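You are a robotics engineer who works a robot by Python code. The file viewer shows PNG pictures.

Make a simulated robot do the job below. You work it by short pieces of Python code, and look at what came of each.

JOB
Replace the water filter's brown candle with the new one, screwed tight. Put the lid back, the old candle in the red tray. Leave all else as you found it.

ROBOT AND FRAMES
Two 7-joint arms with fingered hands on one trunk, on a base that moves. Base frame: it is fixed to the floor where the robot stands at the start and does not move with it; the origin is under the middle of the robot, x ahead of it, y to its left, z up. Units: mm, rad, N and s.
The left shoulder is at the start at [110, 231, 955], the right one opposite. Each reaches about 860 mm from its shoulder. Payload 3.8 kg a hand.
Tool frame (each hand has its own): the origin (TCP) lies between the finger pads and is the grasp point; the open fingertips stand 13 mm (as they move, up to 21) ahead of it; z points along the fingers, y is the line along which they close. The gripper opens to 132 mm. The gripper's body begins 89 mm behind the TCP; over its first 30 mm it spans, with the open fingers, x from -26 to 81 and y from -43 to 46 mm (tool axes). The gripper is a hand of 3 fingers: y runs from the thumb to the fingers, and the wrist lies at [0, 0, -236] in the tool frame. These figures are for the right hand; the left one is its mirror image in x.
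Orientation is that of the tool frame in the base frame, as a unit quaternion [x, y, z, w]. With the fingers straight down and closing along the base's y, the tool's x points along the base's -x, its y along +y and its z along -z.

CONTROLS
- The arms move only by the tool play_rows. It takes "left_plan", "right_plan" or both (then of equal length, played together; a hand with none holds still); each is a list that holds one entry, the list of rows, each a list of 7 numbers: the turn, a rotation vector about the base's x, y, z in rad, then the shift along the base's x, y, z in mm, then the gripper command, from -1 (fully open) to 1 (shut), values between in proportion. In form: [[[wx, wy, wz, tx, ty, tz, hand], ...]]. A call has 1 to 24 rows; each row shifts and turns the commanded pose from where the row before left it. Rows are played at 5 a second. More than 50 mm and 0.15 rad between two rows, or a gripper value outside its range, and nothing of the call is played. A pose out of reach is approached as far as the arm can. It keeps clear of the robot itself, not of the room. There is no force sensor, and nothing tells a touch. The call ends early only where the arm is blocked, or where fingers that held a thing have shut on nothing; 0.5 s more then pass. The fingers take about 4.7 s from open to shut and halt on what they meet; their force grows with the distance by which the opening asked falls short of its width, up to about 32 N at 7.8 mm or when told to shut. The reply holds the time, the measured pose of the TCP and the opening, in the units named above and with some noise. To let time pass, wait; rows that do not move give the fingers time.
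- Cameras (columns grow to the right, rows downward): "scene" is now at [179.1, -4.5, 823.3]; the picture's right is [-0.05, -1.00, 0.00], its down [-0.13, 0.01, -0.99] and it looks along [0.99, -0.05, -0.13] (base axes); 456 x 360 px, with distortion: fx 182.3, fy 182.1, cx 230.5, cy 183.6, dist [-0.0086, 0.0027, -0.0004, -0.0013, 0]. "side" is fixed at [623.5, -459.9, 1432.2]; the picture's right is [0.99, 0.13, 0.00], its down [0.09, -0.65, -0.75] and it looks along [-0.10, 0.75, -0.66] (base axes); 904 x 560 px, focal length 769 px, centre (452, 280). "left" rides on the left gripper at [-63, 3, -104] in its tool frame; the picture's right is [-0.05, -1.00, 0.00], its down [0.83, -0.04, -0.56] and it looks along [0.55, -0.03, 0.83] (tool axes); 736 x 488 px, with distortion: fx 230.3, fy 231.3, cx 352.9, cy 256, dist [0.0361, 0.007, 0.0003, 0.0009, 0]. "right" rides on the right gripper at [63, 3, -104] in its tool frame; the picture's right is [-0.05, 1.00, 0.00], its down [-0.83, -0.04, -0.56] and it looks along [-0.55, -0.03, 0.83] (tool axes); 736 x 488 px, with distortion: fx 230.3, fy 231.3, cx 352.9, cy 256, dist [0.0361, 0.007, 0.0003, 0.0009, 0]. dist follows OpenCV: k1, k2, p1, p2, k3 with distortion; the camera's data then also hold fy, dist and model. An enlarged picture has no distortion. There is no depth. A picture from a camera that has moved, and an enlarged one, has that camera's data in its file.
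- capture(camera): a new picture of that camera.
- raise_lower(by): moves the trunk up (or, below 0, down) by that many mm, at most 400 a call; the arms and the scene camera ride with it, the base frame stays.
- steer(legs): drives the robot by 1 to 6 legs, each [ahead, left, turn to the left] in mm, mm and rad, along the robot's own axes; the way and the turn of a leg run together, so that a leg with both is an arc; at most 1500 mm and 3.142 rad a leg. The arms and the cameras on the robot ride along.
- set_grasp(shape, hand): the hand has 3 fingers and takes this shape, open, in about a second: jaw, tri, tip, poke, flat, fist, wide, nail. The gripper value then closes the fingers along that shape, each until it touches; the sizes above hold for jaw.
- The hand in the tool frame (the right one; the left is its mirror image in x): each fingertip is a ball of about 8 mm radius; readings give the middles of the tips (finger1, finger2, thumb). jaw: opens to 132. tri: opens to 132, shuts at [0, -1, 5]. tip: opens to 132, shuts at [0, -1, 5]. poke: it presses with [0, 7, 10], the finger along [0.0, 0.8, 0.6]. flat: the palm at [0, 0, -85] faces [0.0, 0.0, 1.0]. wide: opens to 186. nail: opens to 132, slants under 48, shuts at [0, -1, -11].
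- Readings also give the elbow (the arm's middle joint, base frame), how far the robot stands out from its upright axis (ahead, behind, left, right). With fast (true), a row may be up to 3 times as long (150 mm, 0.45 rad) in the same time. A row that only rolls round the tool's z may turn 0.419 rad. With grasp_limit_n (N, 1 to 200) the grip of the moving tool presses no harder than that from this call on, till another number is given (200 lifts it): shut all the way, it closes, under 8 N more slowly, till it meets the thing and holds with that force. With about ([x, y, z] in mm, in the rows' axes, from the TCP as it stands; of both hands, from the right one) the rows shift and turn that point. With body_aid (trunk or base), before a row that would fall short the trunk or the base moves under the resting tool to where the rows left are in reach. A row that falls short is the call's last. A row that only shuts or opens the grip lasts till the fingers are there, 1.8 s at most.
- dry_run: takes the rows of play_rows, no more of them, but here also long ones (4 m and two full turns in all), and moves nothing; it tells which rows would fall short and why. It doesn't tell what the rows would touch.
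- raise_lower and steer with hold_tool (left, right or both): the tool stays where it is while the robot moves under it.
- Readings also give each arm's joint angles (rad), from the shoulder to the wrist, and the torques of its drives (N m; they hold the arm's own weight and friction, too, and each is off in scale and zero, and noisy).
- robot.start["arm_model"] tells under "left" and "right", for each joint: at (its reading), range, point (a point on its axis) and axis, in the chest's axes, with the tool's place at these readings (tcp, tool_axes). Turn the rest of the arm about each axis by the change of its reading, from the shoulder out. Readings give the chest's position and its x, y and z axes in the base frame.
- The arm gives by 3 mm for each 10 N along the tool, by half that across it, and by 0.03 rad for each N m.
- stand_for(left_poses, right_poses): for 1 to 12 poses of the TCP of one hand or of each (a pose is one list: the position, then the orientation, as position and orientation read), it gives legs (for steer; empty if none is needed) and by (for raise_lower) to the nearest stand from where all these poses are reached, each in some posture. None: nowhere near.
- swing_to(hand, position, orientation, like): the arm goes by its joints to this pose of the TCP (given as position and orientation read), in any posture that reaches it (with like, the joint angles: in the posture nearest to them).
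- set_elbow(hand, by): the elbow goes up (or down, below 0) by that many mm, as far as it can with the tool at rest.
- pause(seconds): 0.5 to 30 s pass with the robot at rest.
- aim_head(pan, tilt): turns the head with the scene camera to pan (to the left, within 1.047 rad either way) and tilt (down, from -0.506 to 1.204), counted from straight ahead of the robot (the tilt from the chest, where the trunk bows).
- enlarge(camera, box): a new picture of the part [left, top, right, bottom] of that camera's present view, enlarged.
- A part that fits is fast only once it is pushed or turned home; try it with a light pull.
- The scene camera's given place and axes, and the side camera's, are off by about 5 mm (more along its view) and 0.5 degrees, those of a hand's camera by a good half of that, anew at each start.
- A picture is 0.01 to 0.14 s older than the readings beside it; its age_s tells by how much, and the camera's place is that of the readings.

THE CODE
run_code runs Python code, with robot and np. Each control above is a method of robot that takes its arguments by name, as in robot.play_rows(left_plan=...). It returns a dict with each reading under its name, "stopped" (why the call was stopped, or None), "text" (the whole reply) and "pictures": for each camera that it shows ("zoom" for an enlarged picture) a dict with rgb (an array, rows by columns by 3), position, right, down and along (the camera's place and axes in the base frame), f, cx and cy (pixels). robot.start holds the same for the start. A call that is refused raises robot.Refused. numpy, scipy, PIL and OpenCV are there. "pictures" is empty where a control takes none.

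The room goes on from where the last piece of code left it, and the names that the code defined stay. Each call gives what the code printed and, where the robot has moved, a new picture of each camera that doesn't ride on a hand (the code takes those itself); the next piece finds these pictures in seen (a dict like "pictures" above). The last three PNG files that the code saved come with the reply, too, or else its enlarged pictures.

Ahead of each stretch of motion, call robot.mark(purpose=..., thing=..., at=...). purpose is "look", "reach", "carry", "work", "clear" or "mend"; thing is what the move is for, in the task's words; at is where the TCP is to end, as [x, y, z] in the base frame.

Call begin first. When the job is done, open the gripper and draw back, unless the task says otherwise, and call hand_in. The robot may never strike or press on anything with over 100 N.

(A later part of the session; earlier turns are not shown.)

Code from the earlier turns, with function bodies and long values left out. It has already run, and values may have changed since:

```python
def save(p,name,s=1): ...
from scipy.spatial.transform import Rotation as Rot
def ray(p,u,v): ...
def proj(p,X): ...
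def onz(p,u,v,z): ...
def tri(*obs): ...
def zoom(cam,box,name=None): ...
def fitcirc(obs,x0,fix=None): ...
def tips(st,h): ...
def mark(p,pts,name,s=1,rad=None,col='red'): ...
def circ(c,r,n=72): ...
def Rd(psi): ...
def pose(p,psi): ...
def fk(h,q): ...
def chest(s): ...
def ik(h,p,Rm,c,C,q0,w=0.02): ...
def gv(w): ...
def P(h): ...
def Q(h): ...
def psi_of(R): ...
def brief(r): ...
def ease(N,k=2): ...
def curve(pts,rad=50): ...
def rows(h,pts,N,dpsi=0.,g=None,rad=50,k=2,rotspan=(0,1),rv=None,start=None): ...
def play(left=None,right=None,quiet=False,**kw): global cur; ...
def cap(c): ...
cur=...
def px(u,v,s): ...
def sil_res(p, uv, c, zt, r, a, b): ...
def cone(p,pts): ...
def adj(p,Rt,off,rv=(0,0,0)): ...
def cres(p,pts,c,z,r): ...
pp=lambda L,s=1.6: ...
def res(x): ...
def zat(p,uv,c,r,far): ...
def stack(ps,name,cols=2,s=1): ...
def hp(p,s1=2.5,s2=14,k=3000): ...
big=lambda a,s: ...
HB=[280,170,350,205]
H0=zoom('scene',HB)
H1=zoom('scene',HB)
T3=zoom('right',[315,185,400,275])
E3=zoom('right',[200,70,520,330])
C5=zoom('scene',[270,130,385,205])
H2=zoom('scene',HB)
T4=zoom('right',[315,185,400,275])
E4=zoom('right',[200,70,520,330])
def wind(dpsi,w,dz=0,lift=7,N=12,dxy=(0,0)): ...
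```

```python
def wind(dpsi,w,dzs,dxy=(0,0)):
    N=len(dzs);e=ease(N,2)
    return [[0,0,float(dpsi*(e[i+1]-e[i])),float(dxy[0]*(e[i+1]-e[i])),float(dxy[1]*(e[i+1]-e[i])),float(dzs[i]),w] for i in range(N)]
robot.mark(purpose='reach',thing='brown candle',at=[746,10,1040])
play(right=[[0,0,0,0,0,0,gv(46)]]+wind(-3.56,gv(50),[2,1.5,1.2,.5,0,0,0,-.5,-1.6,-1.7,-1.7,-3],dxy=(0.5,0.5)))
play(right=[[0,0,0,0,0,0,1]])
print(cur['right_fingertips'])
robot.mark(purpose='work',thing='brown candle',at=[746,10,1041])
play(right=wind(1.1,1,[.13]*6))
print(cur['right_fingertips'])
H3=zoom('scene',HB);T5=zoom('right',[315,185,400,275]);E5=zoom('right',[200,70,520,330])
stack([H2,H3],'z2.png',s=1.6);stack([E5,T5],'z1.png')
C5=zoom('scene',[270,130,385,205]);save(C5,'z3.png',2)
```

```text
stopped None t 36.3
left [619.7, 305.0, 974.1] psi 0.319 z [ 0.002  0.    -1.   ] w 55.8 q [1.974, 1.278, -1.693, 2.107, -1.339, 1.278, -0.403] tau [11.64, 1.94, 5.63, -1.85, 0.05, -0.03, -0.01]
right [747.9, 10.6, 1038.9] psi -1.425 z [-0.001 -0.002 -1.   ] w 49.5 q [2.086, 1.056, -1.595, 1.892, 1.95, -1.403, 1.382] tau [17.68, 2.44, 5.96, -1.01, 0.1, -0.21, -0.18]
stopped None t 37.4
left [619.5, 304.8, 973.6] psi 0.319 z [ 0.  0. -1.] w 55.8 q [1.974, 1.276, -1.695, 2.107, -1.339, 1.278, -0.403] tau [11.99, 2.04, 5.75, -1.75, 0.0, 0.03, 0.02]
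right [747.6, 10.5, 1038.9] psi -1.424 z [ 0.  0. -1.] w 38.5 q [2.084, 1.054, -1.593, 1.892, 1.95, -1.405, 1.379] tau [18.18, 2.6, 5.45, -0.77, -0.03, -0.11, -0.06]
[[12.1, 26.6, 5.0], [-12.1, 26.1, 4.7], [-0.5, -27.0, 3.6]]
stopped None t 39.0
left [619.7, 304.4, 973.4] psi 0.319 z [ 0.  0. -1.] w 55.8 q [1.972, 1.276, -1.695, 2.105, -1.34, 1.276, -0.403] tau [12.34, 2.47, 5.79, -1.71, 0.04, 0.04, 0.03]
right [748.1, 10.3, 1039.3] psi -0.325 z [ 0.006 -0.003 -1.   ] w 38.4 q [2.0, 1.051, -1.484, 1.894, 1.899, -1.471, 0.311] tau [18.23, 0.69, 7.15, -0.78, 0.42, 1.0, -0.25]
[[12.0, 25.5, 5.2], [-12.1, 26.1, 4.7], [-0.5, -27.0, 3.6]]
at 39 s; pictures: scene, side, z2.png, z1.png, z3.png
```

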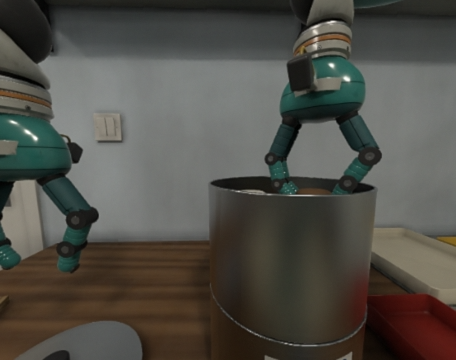

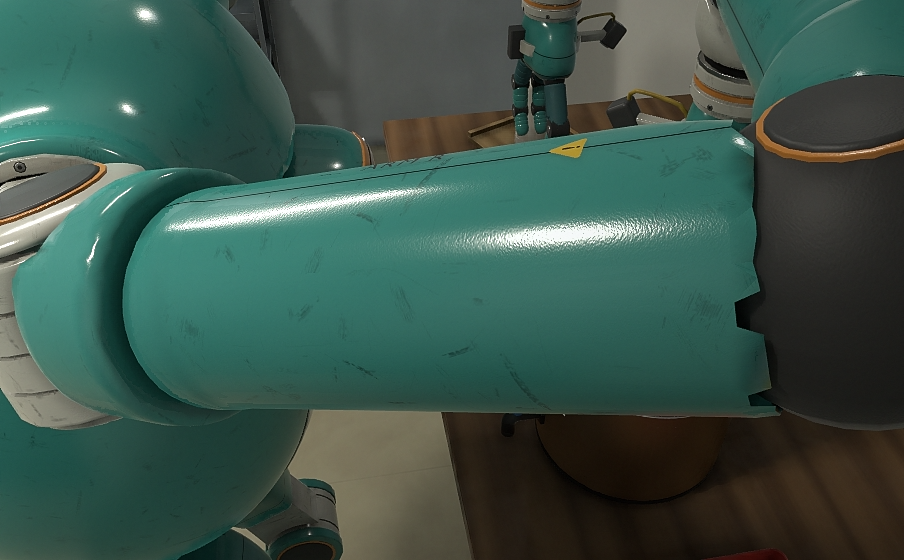

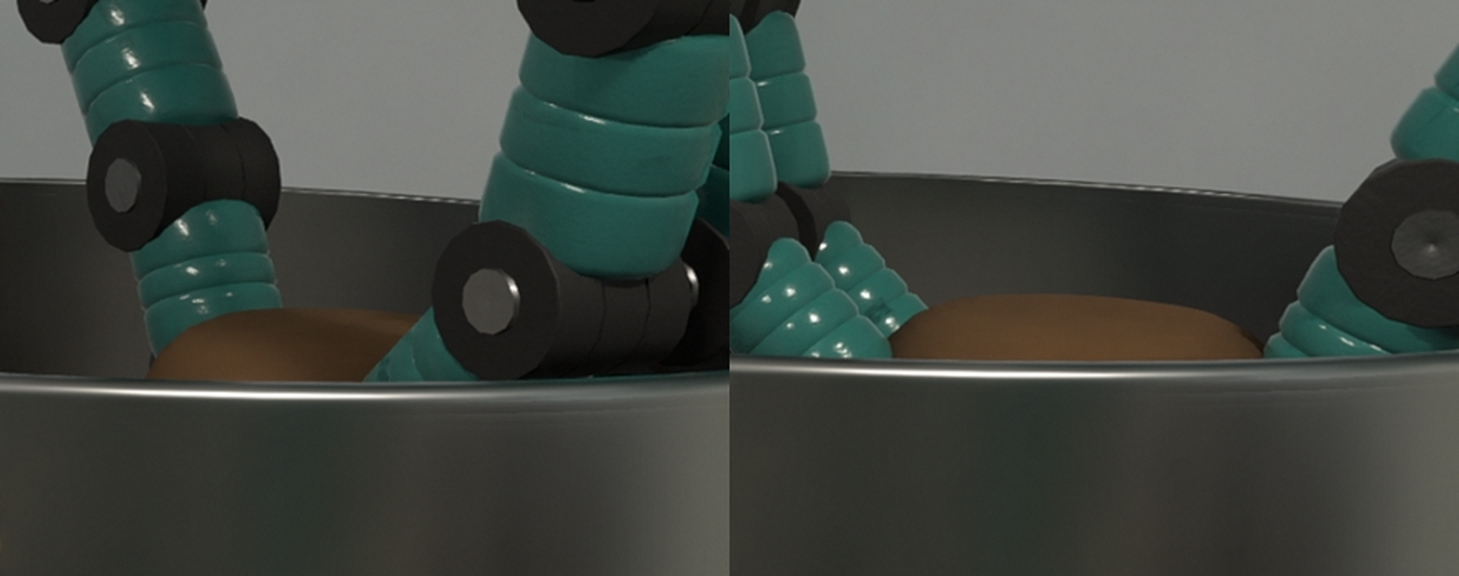

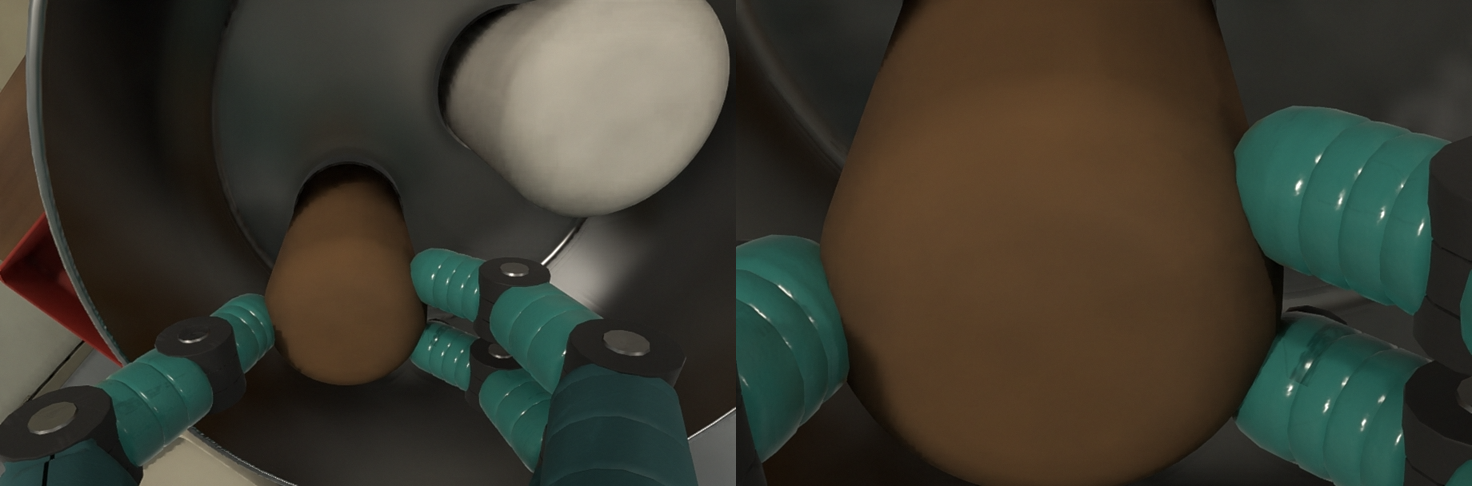

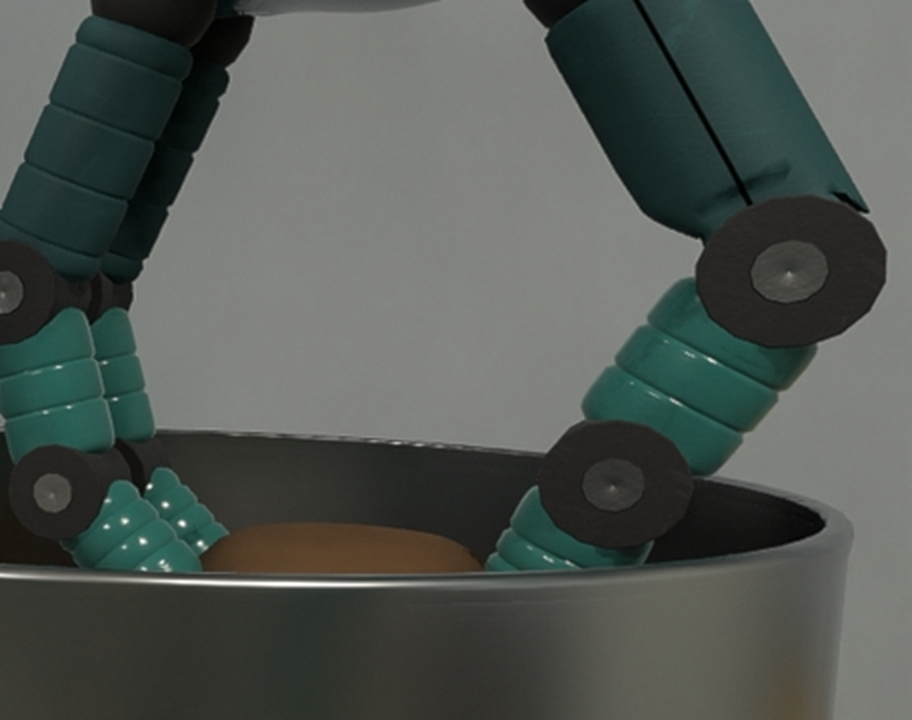

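```python
def jac(h,r):
    q=np.array(r[h+'_joint angles']);c,C=chest(r);p,R,_=fk(h,q);J=[]
    for i in range(7):
        d=q.copy();d[i]+=1e-5;p2,R2_,_=fk(h,d)
        J.append(np.r_[C@(p2-p)/1e-2,C@Rot.from_matrix(R2_@np.linalg.inv(R)).as_rotvec()/1e-5])
    return np.array(J)
def wrench(h,tau0,r=None):
    r=r or cur;J=jac(h,r)[:,[0,1,2,5]];sg=np.array([.5,.5,.25,.2,.1,.1,.04])
    return np.linalg.lstsq(J/sg[:,None],(np.array(r[h+'_joint torques'])-tau0)/sg,rcond=None)[0].round(2)
tR=np.array([18,2.4,5.85,-1.0,0.1,-0.18,-0.15])
w=wrench('right',tR);print('hand exerts',w)
d=np.clip(-0.15*w[:2],-1.5,1.5)
robot.mark(purpose='work',thing='brown candle',at=[746,10,1043])
play(right=wind(1.9,1,[.3,.3,.3,.3,.4,.5,.6,.8],dxy=d))
print(wrench('right',tR),cur['right_fingertips'])
H4=zoom('scene',HB);T6=zoom('right',[315,185,400,275]);E6=zoom('right',[200,70,520,330])
stack([H3,H4],'z2.png',s=1.6);stack([E6,T6],'z1.png')
```

```text
hand exerts [-1.29  5.03 -0.32  0.1 ]
stopped None t 40.9
left [620.0, 304.8, 973.4] psi 0.319 z [ 0.  0. -1.] w 55.8 q [1.974, 1.276, -1.695, 2.107, -1.339, 1.278, -0.403] tau [12.39, 2.55, 5.71, -1.72, 0.03, 0.02, 0.01]
right [746.8, 10.1, 1041.9] psi 1.576 z [-0.001 -0.001 -1.   ] w 38.0 q [1.859, 1.03, -1.288, 1.887, 1.834, -1.592, -1.559] tau [21.36, 2.52, 8.27, -0.57, 0.63, 0.14, -0.19]
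[-2.5   1.21  7.12  0.05] [[12.0, 25.5, 5.2], [-12.1, 26.1, 4.7], [-0.5, -27.0, 3.6]]
at 41 s; pictures: scene, side, z2.png, z1.png
```

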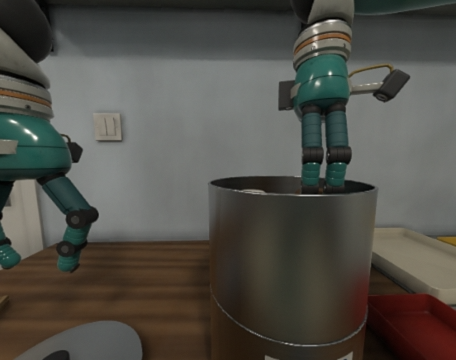

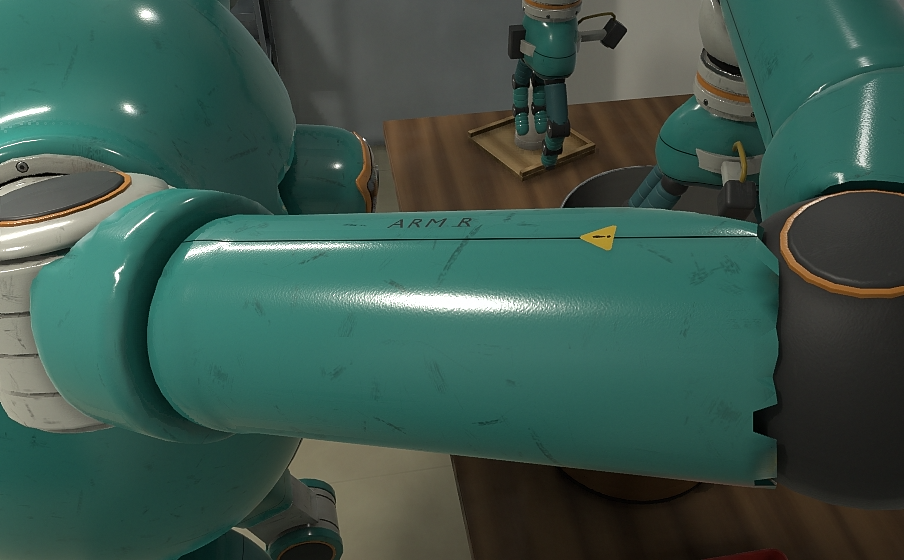

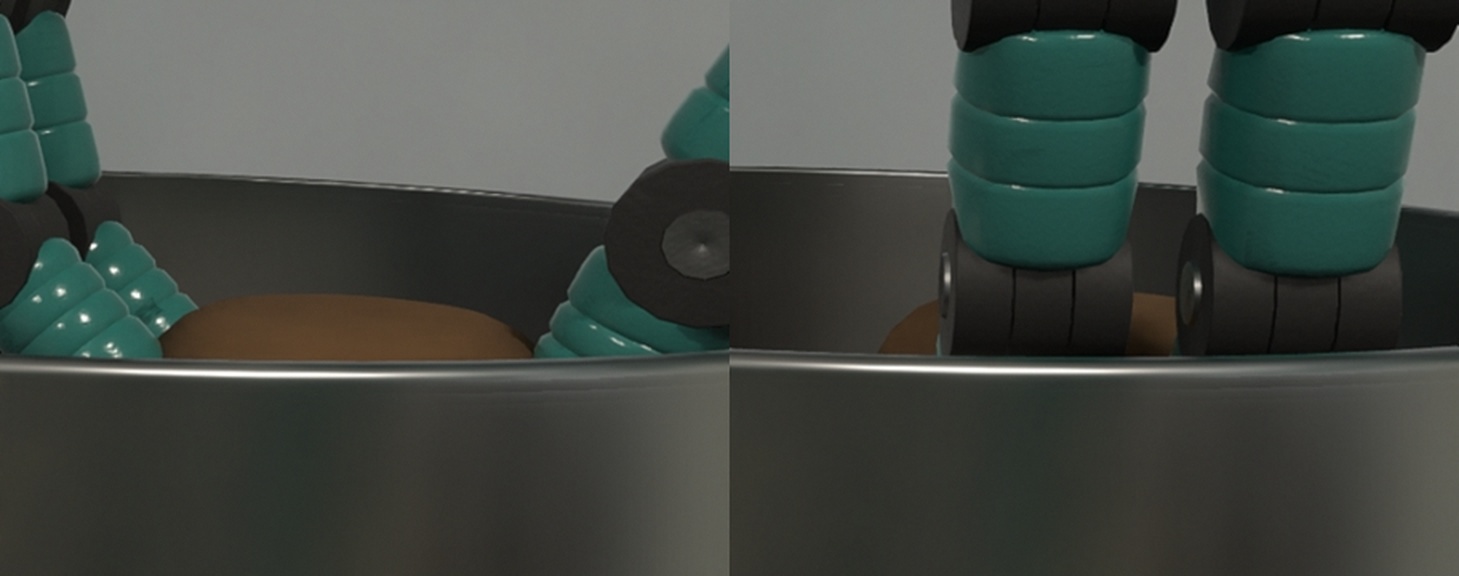

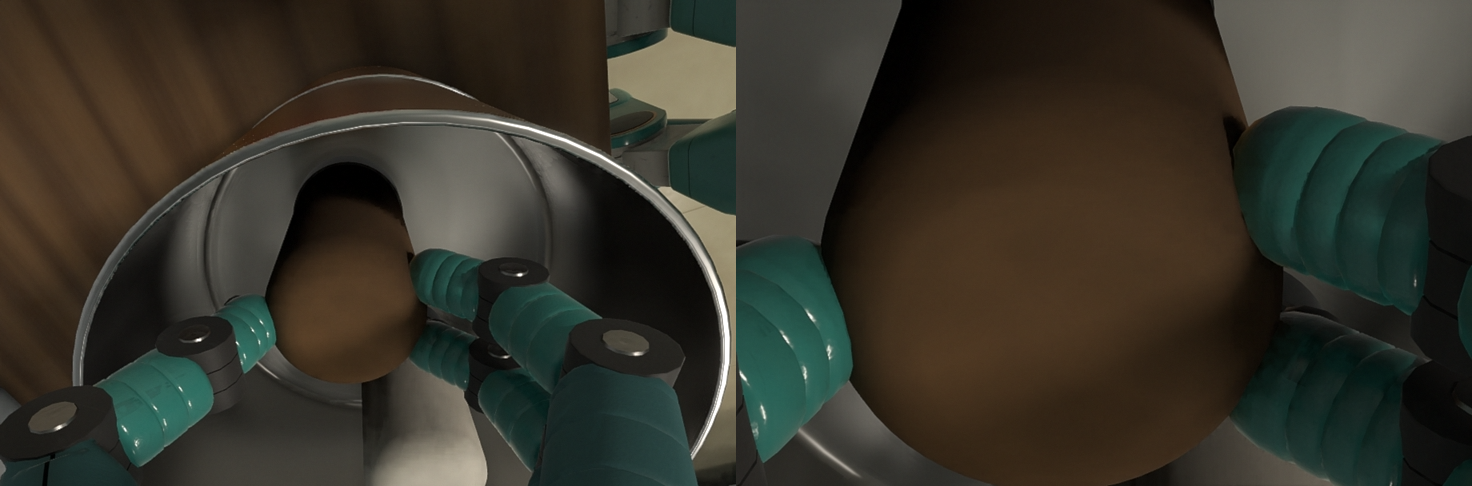

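```python
robot.mark(purpose='work',thing='brown candle',at=[746,10,1043])
play(right=wind(0.53,1,[.05,.05,.05]))
w=wrench('right',tR);print(w)
E7=zoom('right',[200,70,520,330]);H5=zoom('scene',HB);stack([E6,E7],'z1.png')
```

```text
stopped None t 41.8
left [619.6, 304.9, 973.4] psi 0.319 z [ 0.  0. -1.] w 55.8 q [1.97, 1.274, -1.696, 2.103, -1.34, 1.276, -0.405] tau [12.32, 2.59, 5.63, -1.72, 0.01, 0.0, 0.04]
right [746.9, 11.0, 1040.8] psi 2.104 z [-0.001 -0.002 -1.   ] w 37.0 q [1.829, 1.019, -1.25, 1.881, 1.819, -1.618, -2.084] tau [21.35, 3.56, 8.07, -0.69, 0.13, -0.27, -0.22]
[-0.67 -0.49  7.38  0.09]
at 42 s; pictures: scene, side, z1.png
```

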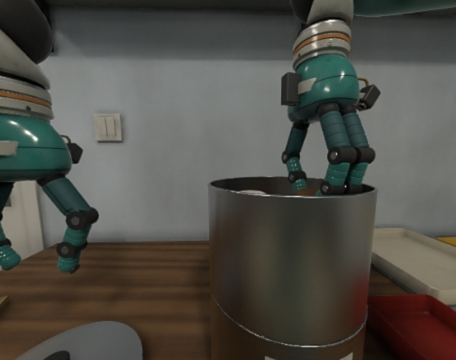

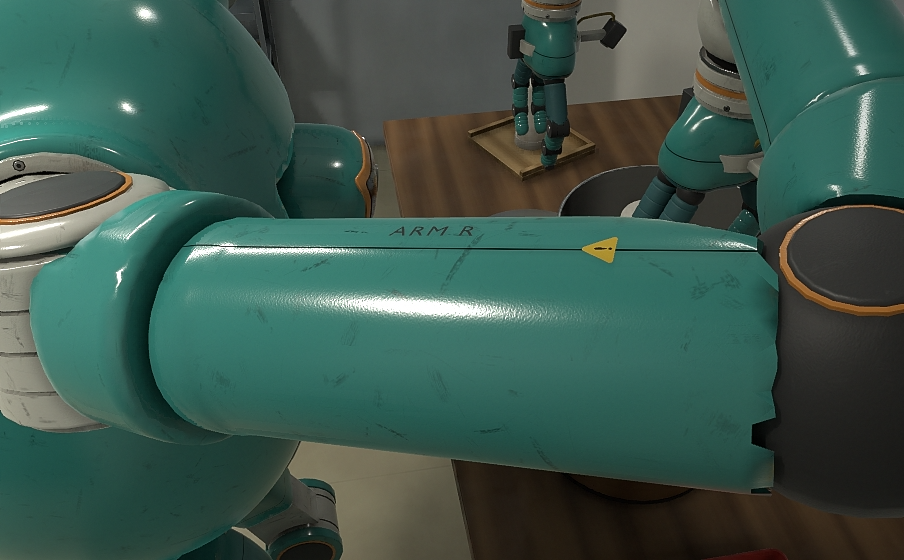

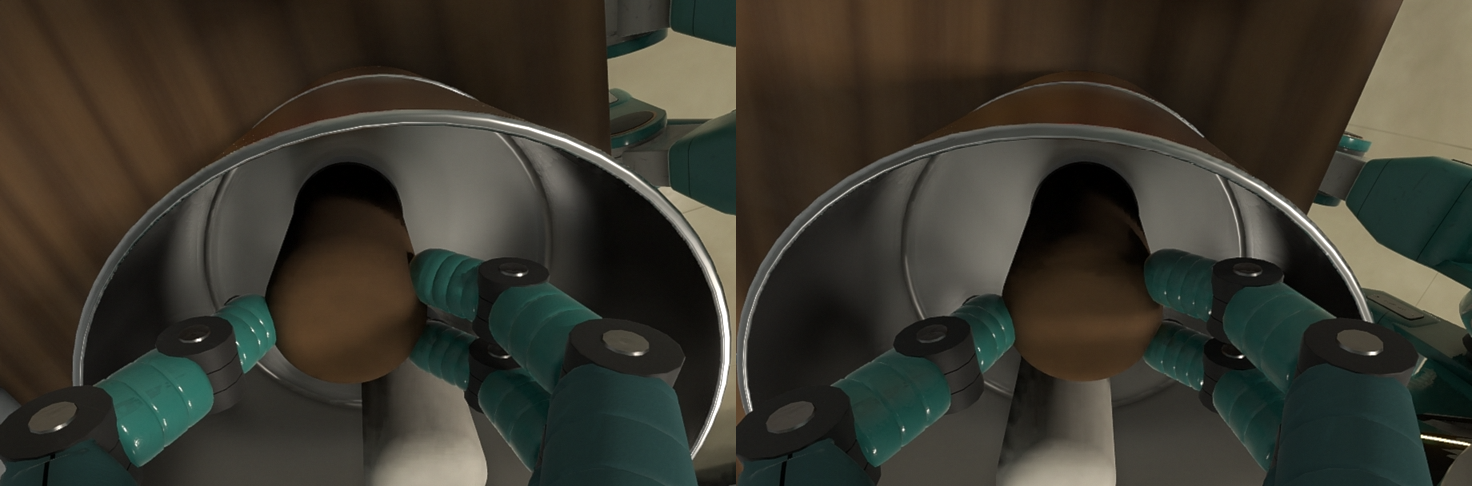

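```python
stack([H0,H1,H2,H5],'z2.png',s=1.6)
def edges(p,x):
    a=np.asarray(p['rgb']).astype(float)[:,x-1:x+2].mean(1);g=np.gradient(a.sum(1));c=np.gradient(a[:,0]-a[:,2])
    def pk(s,lo,hi):
        i=lo+s[lo:hi].argmax();return round(i+0.5*(s[i-1]-s[i+1])/(s[i-1]-2*s[i]+s[i+1]),1)
    return pk(-g,95,135),pk(c,170,215),pk(g,215,255)
for nm,H in (('H0',H0),('H1',H1),('H2',H2),('H3',H3),('H5',H5)):
    f,t,nr=edges(H,240);print(nm,f,t,nr,round((t-(f+0.2*(nr-f)))*260/H['f'],2))
```

```text
H0 117.0 195.2 239.7 11.86
H1 123.0 196.0 243.0 10.83
H2 123.2 194.3 245.6 10.31
H3 117.3 185.5 232.5 9.98
H5 116.9 185.9 239.4 9.84
at 42 s; pictures: z2.png
```

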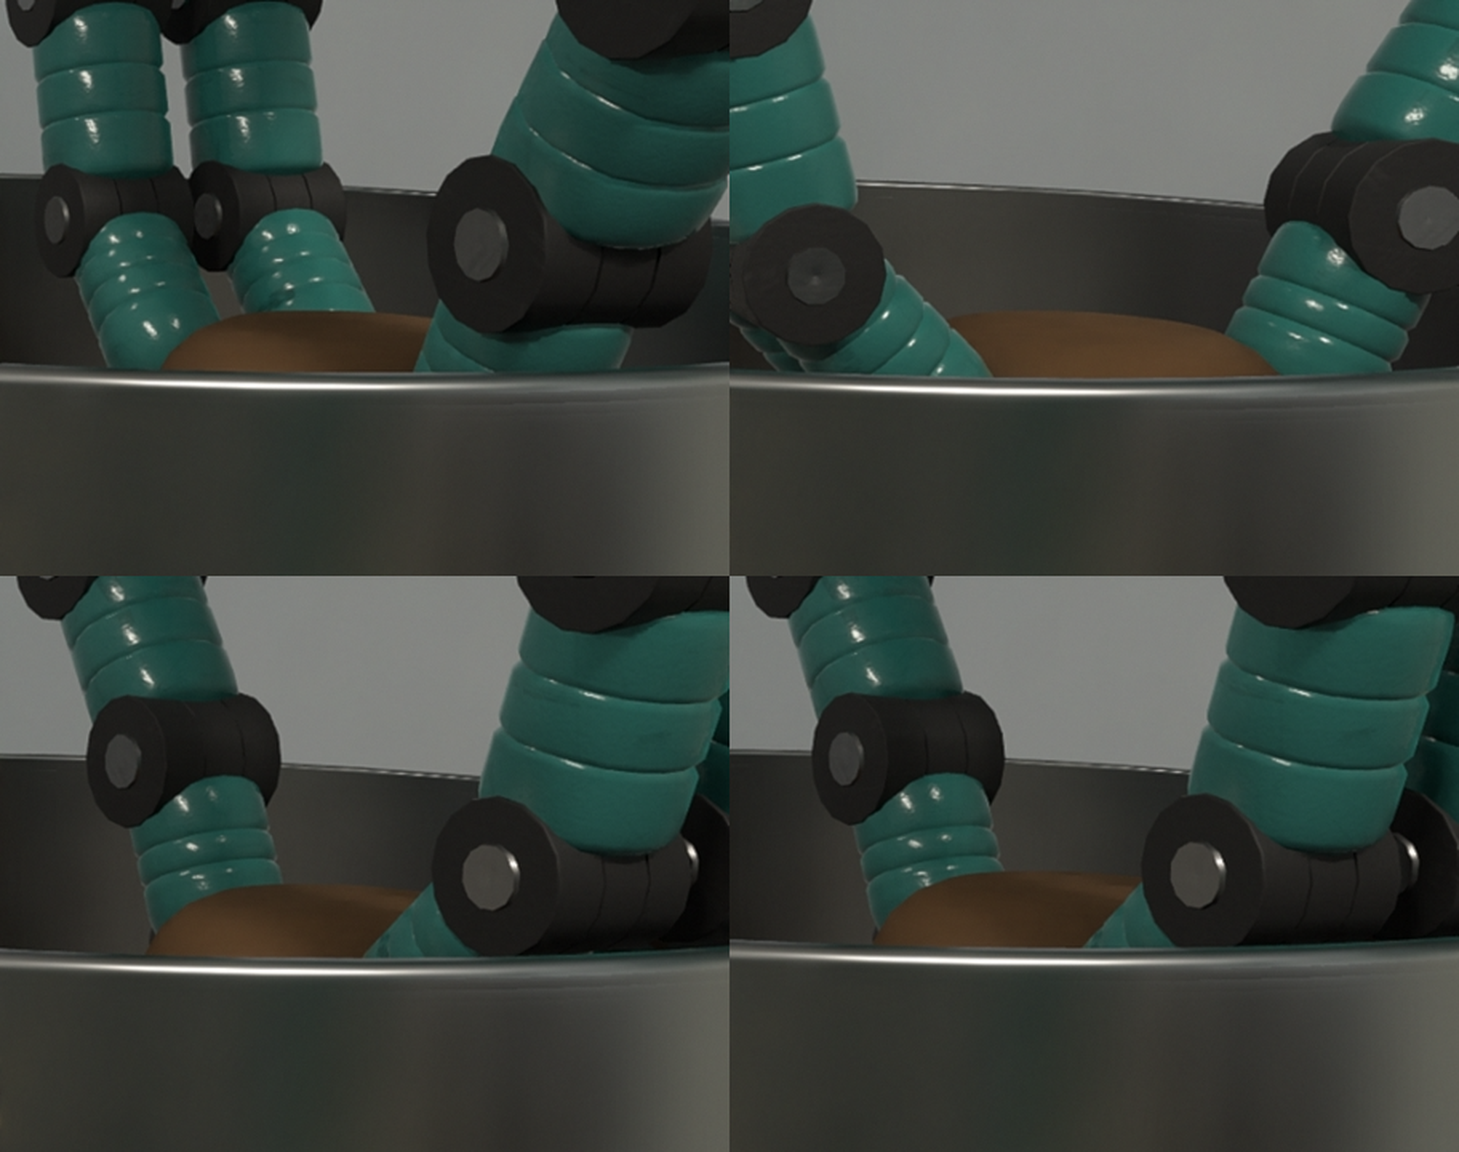

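```python
robot.mark(purpose='reach',thing='brown candle',at=[746,10,1038])
play(right=[[0,0,0,0,0,0,gv(46)]]+wind(-3.53,gv(50),[1.5,1.2,.8,.5,0,0,0,-1,-1.7,-1.7,-1.7,-3.2],dxy=(-1,0)))
H6=zoom('scene',HB)
play(right=[[0,0,0,0,0,0,1]])
print(wrench('right',tR),cur['right_fingertips'])
robot.mark(purpose='work',thing='brown candle',at=[746,10,1041])
play(right=wind(1.1,1,[.1,.2,.4,.5,.6,.6]))
print(wrench('right',tR),cur['right_fingertips'])
H7=zoom('scene',HB);E8=zoom('right',[200,70,520,330])
stack([H6,H7],'z2.png',s=1.6);stack([E7,E8],'z1.png')
def hgt(H,x=240):
    f,t,nr=edges(H,x);return f,t,nr,round((t-(f+0.2*(nr-f)))*260/H['f'],2)
print(hgt(H7))
```

```text
stopped None t 45.4
left [618.6, 305.7, 974.0] psi 0.319 z [ 0.  0. -1.] w 55.8 q [1.97, 1.274, -1.696, 2.103, -1.34, 1.276, -0.405] tau [12.44, 2.52, 5.82, -1.77, 0.04, 0.03, 0.05]
right [746.1, 10.2, 1037.6] psi -1.432 z [-0.004 -0.005 -1.   ] w 49.8 q [2.072, 1.052, -1.585, 1.89, 1.944, -1.41, 1.389] tau [18.83, 2.76, 5.66, -0.7, 0.02, -0.12, -0.13]
stopped None t 46.6
left [618.5, 305.7, 974.2] psi 0.319 z [ 0.  0. -1.] w 55.8 q [1.97, 1.274, -1.696, 2.103, -1.34, 1.276, -0.405] tau [11.93, 2.09, 5.67, -1.82, 0.02, 0.02, 0.02]
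right [746.0, 10.1, 1038.0] psi -1.425 z [-0.003 -0.003 -1.   ] w 39.9 q [2.072, 1.052, -1.583, 1.892, 1.943, -1.41, 1.386] tau [18.4, 2.81, 5.45, -0.55, 0.08, -0.16, -0.04]
[-0.24 -0.1  -0.84 -0.1 ] [[11.8, 27.1, 5.1], [-12.2, 25.8, 5.1], [-0.2, -28.4, 2.8]]
stopped None t 48.2
left [618.8, 305.7, 974.3] psi 0.319 z [ 0.  0. -1.] w 55.8 q [1.97, 1.274, -1.695, 2.105, -1.34, 1.276, -0.405] tau [12.01, 2.28, 5.62, -1.81, 0.04, 0.02, 0.02]
right [744.8, 10.3, 1039.1] psi -0.327 z [ 0.004  0.001 -1.   ] w 39.6 q [1.993, 1.054, -1.475, 1.897, 1.899, -1.471, 0.314] tau [19.14, 2.26, 6.8, -0.92, 0.41, -0.24, -0.18]
[-1.32 -0.18  3.12  0.03] [[11.8, 27.1, 5.1], [-12.2, 25.8, 5.1], [-0.2, -28.4, 2.8]]
(np.float64(119.0), np.float64(183.2), np.float64(237.7), np.float64(8.94))
at 48 s; pictures: scene, side, z2.png, z1.png
```

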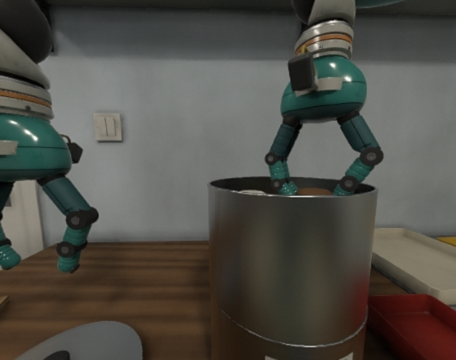

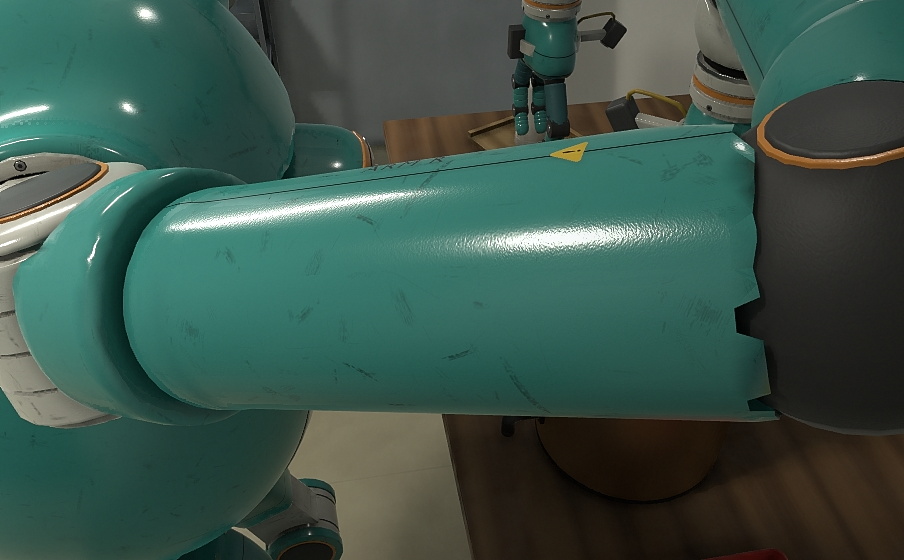

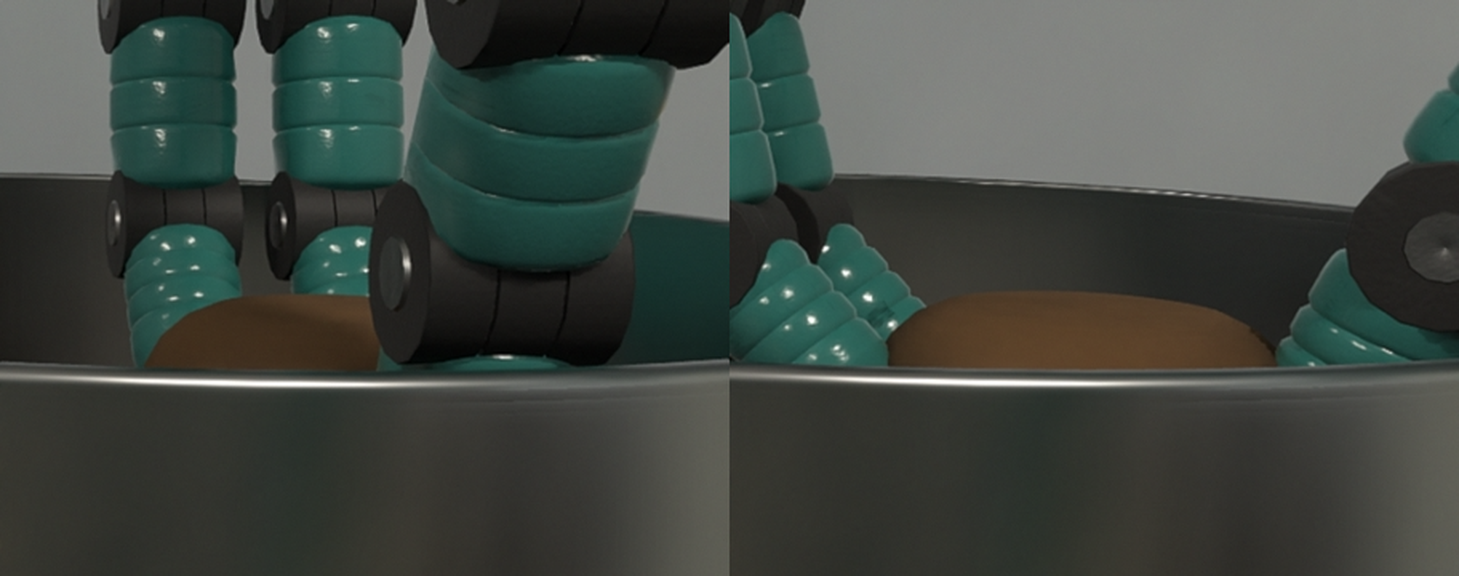

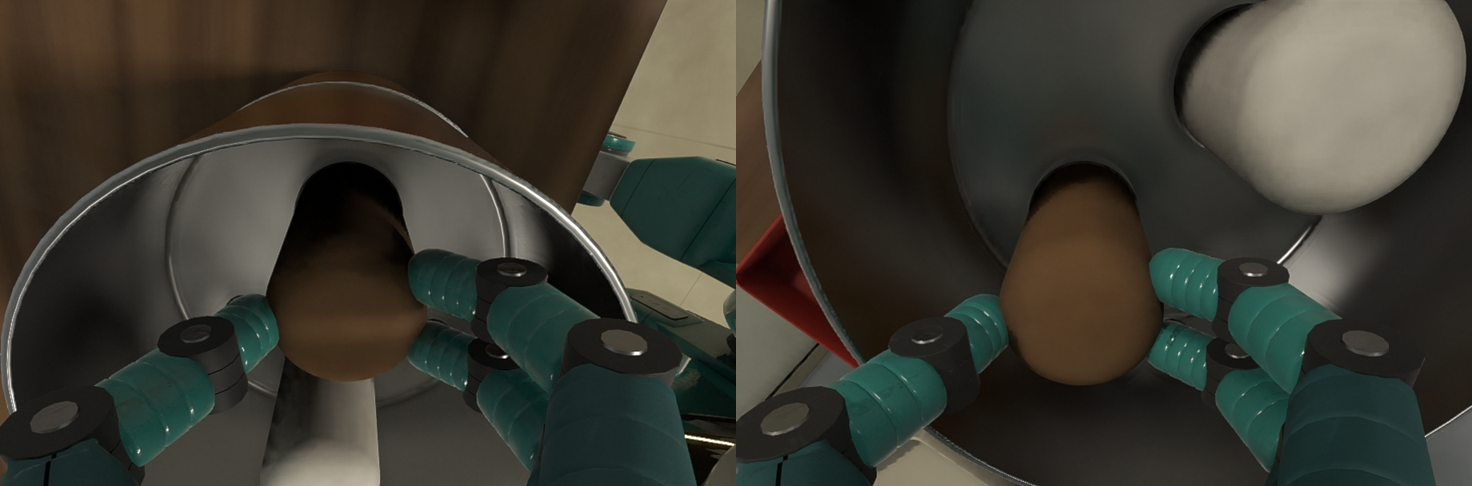

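```python
robot.mark(purpose='work',thing='brown candle',at=[746,10,1042])
play(right=wind(2.43,1,[.15,.15,.15,.15,.15,.2,.25,.3,.3]))
print(wrench('right',tR),cur['right_fingertips'])
H8=zoom('scene',HB);E9=zoom('right',[200,70,520,330])
stack([H5,H8],'z2.png',s=1.6);stack([E7,E9],'z1.png');print(hgt(H8))
```

```text
stopped None t 50.3
left [618.6, 306.0, 973.9] psi 0.319 z [ 0.  0. -1.] w 55.8 q [1.969, 1.272, -1.696, 2.103, -1.34, 1.274, -0.405] tau [12.44, 2.58, 5.81, -1.6, 0.05, 0.06, 0.04]
right [745.4, 10.0, 1040.1] psi 2.110 z [ 0.002 -0.001 -1.   ] w 39.3 q [1.831, 1.025, -1.258, 1.894, 1.819, -1.609, -2.084] tau [19.51, 4.42, 6.78, -0.86, -0.33, -1.1, -0.21]
[ 1.18 -3.83  4.89  0.08] [[11.8, 27.1, 5.1], [-12.2, 25.8, 5.1], [0.2, -27.0, 2.7]]
(np.float64(118.2), np.float64(183.2), np.float64(244.6), np.float64(8.78))
at 50 s; pictures: scene, side, z2.png, z1.png
```

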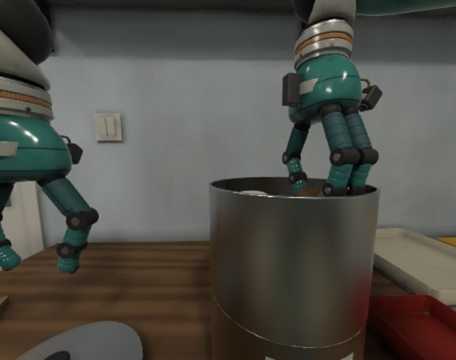

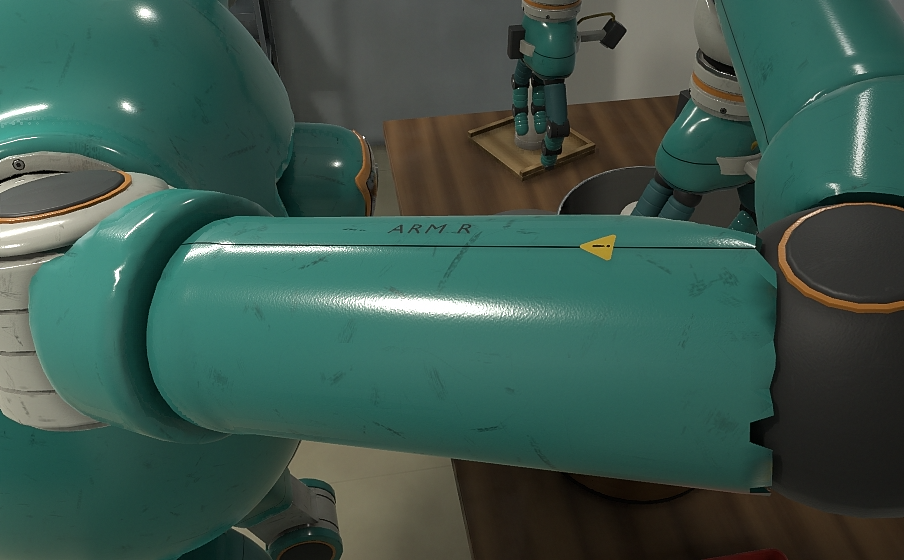

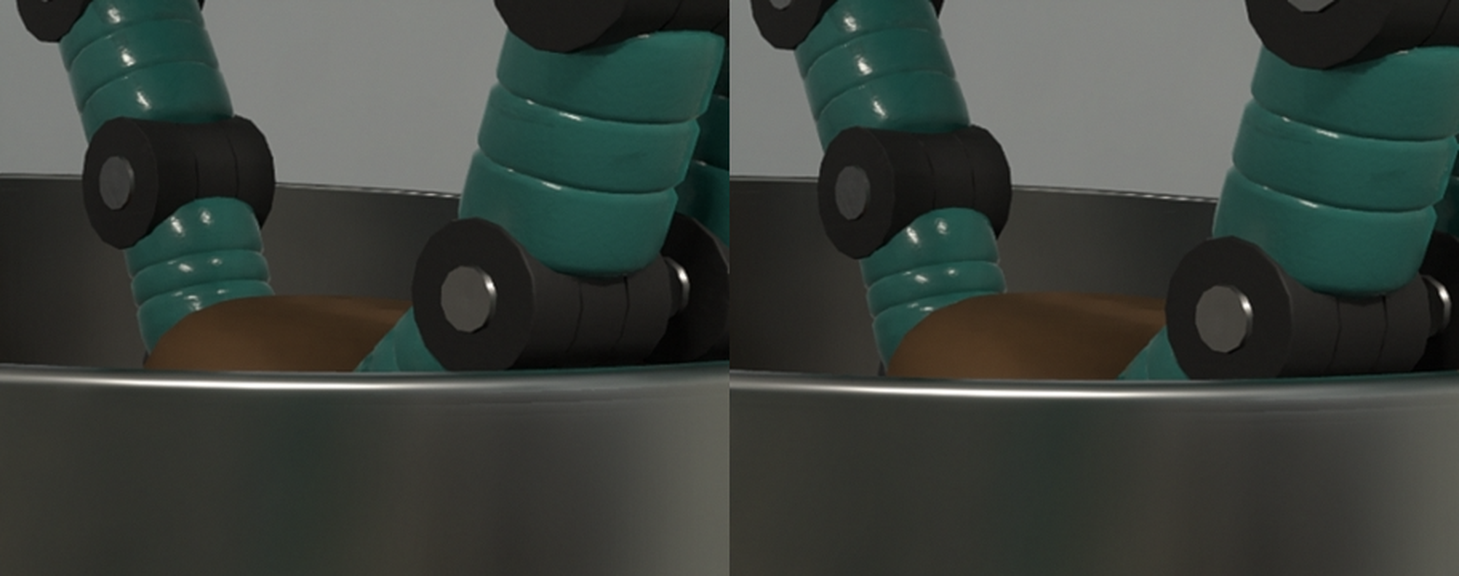

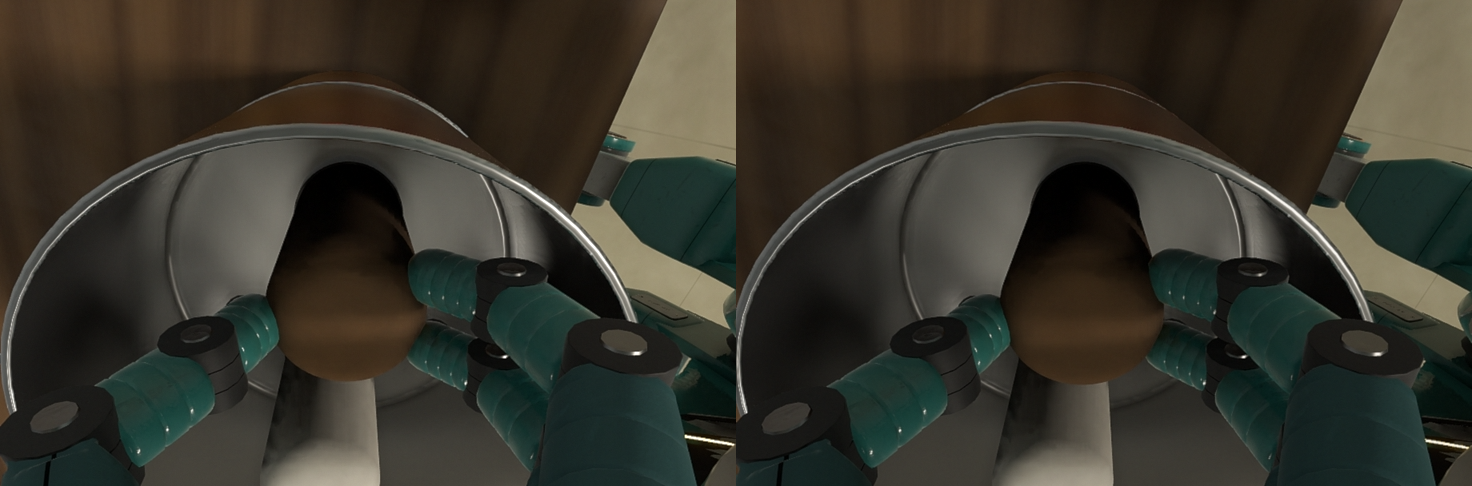

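```python
robot.mark(purpose='reach',thing='brown candle',at=[746,10,1039])
play(right=[[0,0,0,0,0,0,gv(46)]]+wind(-3.53,gv(50),[2,1.5,1.2,.5,0,0,0,-.5,-1.6,-1.7,-1.7,-3.2],dxy=(0,0.3)),quiet=True)
play(right=[[0,0,0,0,0,0,1]])
print(wrench('right',tR),cur['right_fingertips'])
robot.mark(purpose='work',thing='brown candle',at=[746,10,1043])
play(right=wind(2.2,1,[.1,.2,.4,.5,.6,.7,.8,.8]))
print(wrench('right',tR),cur['right_fingertips'])
H9=zoom('scene',HB);E10=zoom('right',[200,70,520,330])
stack([H8,H9],'z2.png',s=1.6);stack([E9,E10],'z1.png');print(hgt(H9))
```

```text
stopped None t 54.8
left [618.4, 305.7, 974.3] psi 0.319 z [ 0.  0. -1.] w 55.8 q [1.972, 1.276, -1.695, 2.105, -1.34, 1.278, -0.403] tau [12.12, 2.37, 5.74, -1.83, 0.0, 0.02, 0.04]
right [744.3, 9.1, 1038.5] psi -1.424 z [-0.004 -0.002 -1.   ] w 39.9 q [2.084, 1.054, -1.597, 1.897, 1.951, -1.401, 1.384] tau [18.36, 2.64, 6.15, -1.64, -0.43, -0.24, -0.18]
[ 2.04 -0.21  1.02  0.04] [[12.4, 26.8, 4.9], [-11.4, 27.0, 5.5], [0.3, -29.2, 3.4]]
stopped None t 56.9
left [619.0, 305.7, 974.5] psi 0.319 z [ 0.  0. -1.] w 55.8 q [1.976, 1.278, -1.693, 2.107, -1.339, 1.279, -0.403] tau [11.85, 2.2, 5.6, -1.68, 0.0, 0.02, 0.01]
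right [745.3, 10.4, 1040.0] psi 0.775 z [ 0.002 -0.006 -1.   ] w 40.0 q [1.93, 1.042, -1.382, 1.894, 1.866, -1.536, -0.768] tau [23.81, 3.24, 8.96, -1.02, 0.27, -0.04, -0.16]
[-1.33  0.52 10.62  0.03] [[12.4, 26.8, 4.9], [-11.4, 27.0, 5.5], [0.3, -29.2, 3.4]]
(np.float64(112.3), np.float64(166.8), np.float64(225.4), np.float64(7.05))
at 57 s; pictures: scene, side, z2.png, z1.png
```

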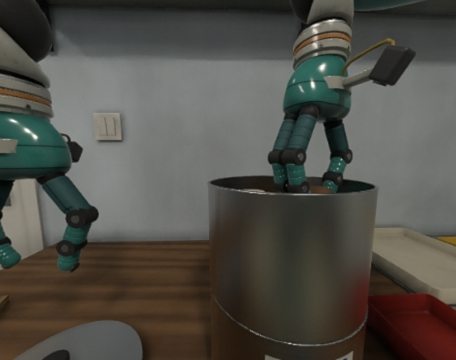

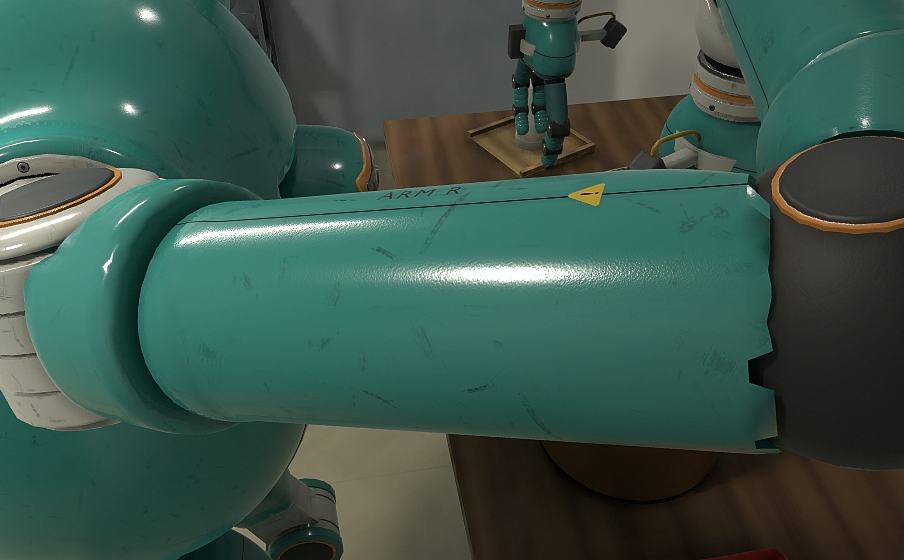

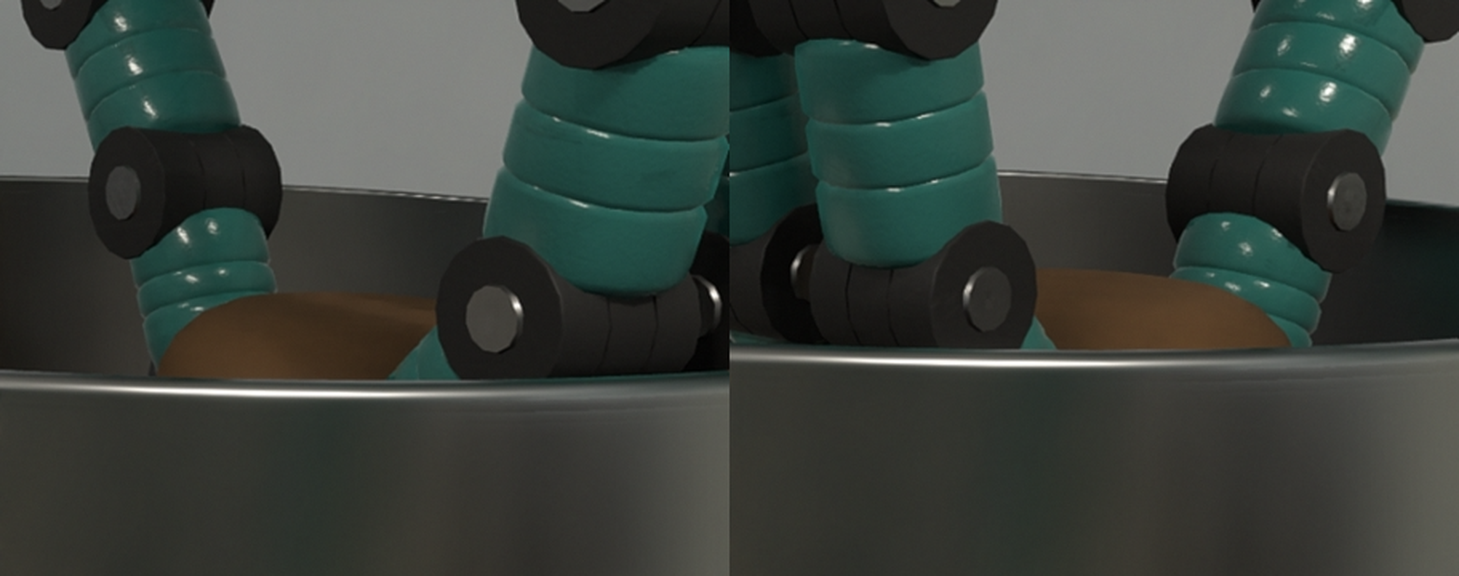

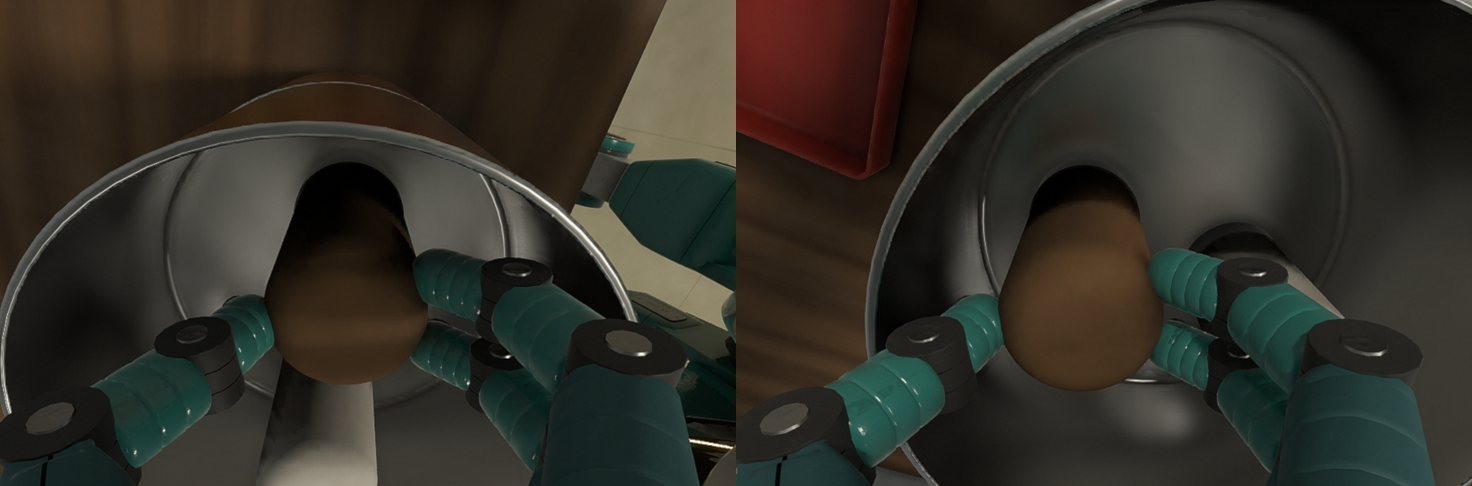

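```python
robot.mark(purpose='work',thing='brown candle',at=[746,10,1043])
play(right=wind(1.33,1,[0]*6))
print(wrench('right',tR),cur['right_fingertips'])
H10=zoom('scene',HB);E11=zoom('right',[200,70,520,330])
stack([H8,H10],'z2.png',s=1.6);stack([E9,E11],'z1.png');print(hgt(H10))
```

```text
stopped None t 58.6
left [619.0, 305.7, 974.2] psi 0.319 z [ 0.  0. -1.] w 55.8 q [1.972, 1.274, -1.695, 2.105, -1.34, 1.276, -0.405] tau [12.1, 2.33, 5.6, -1.86, 0.01, 0.02, 0.01]
right [745.4, 9.0, 1040.9] psi 2.106 z [ 0.004  0.002 -1.   ] w 40.0 q [1.831, 1.028, -1.255, 1.897, 1.817, -1.607, -2.079] tau [22.87, 4.87, 8.68, -0.73, 0.19, -0.34, -0.15]
[-0.98 -1.08 10.35  0.02] [[12.4, 26.8, 4.9], [-11.4, 27.0, 5.5], [0.3, -29.2, 3.4]]
(np.float64(110.4), np.float64(169.8), np.float64(231.6), np.float64(7.77))
at 59 s; pictures: scene, side, z2.png, z1.png
```

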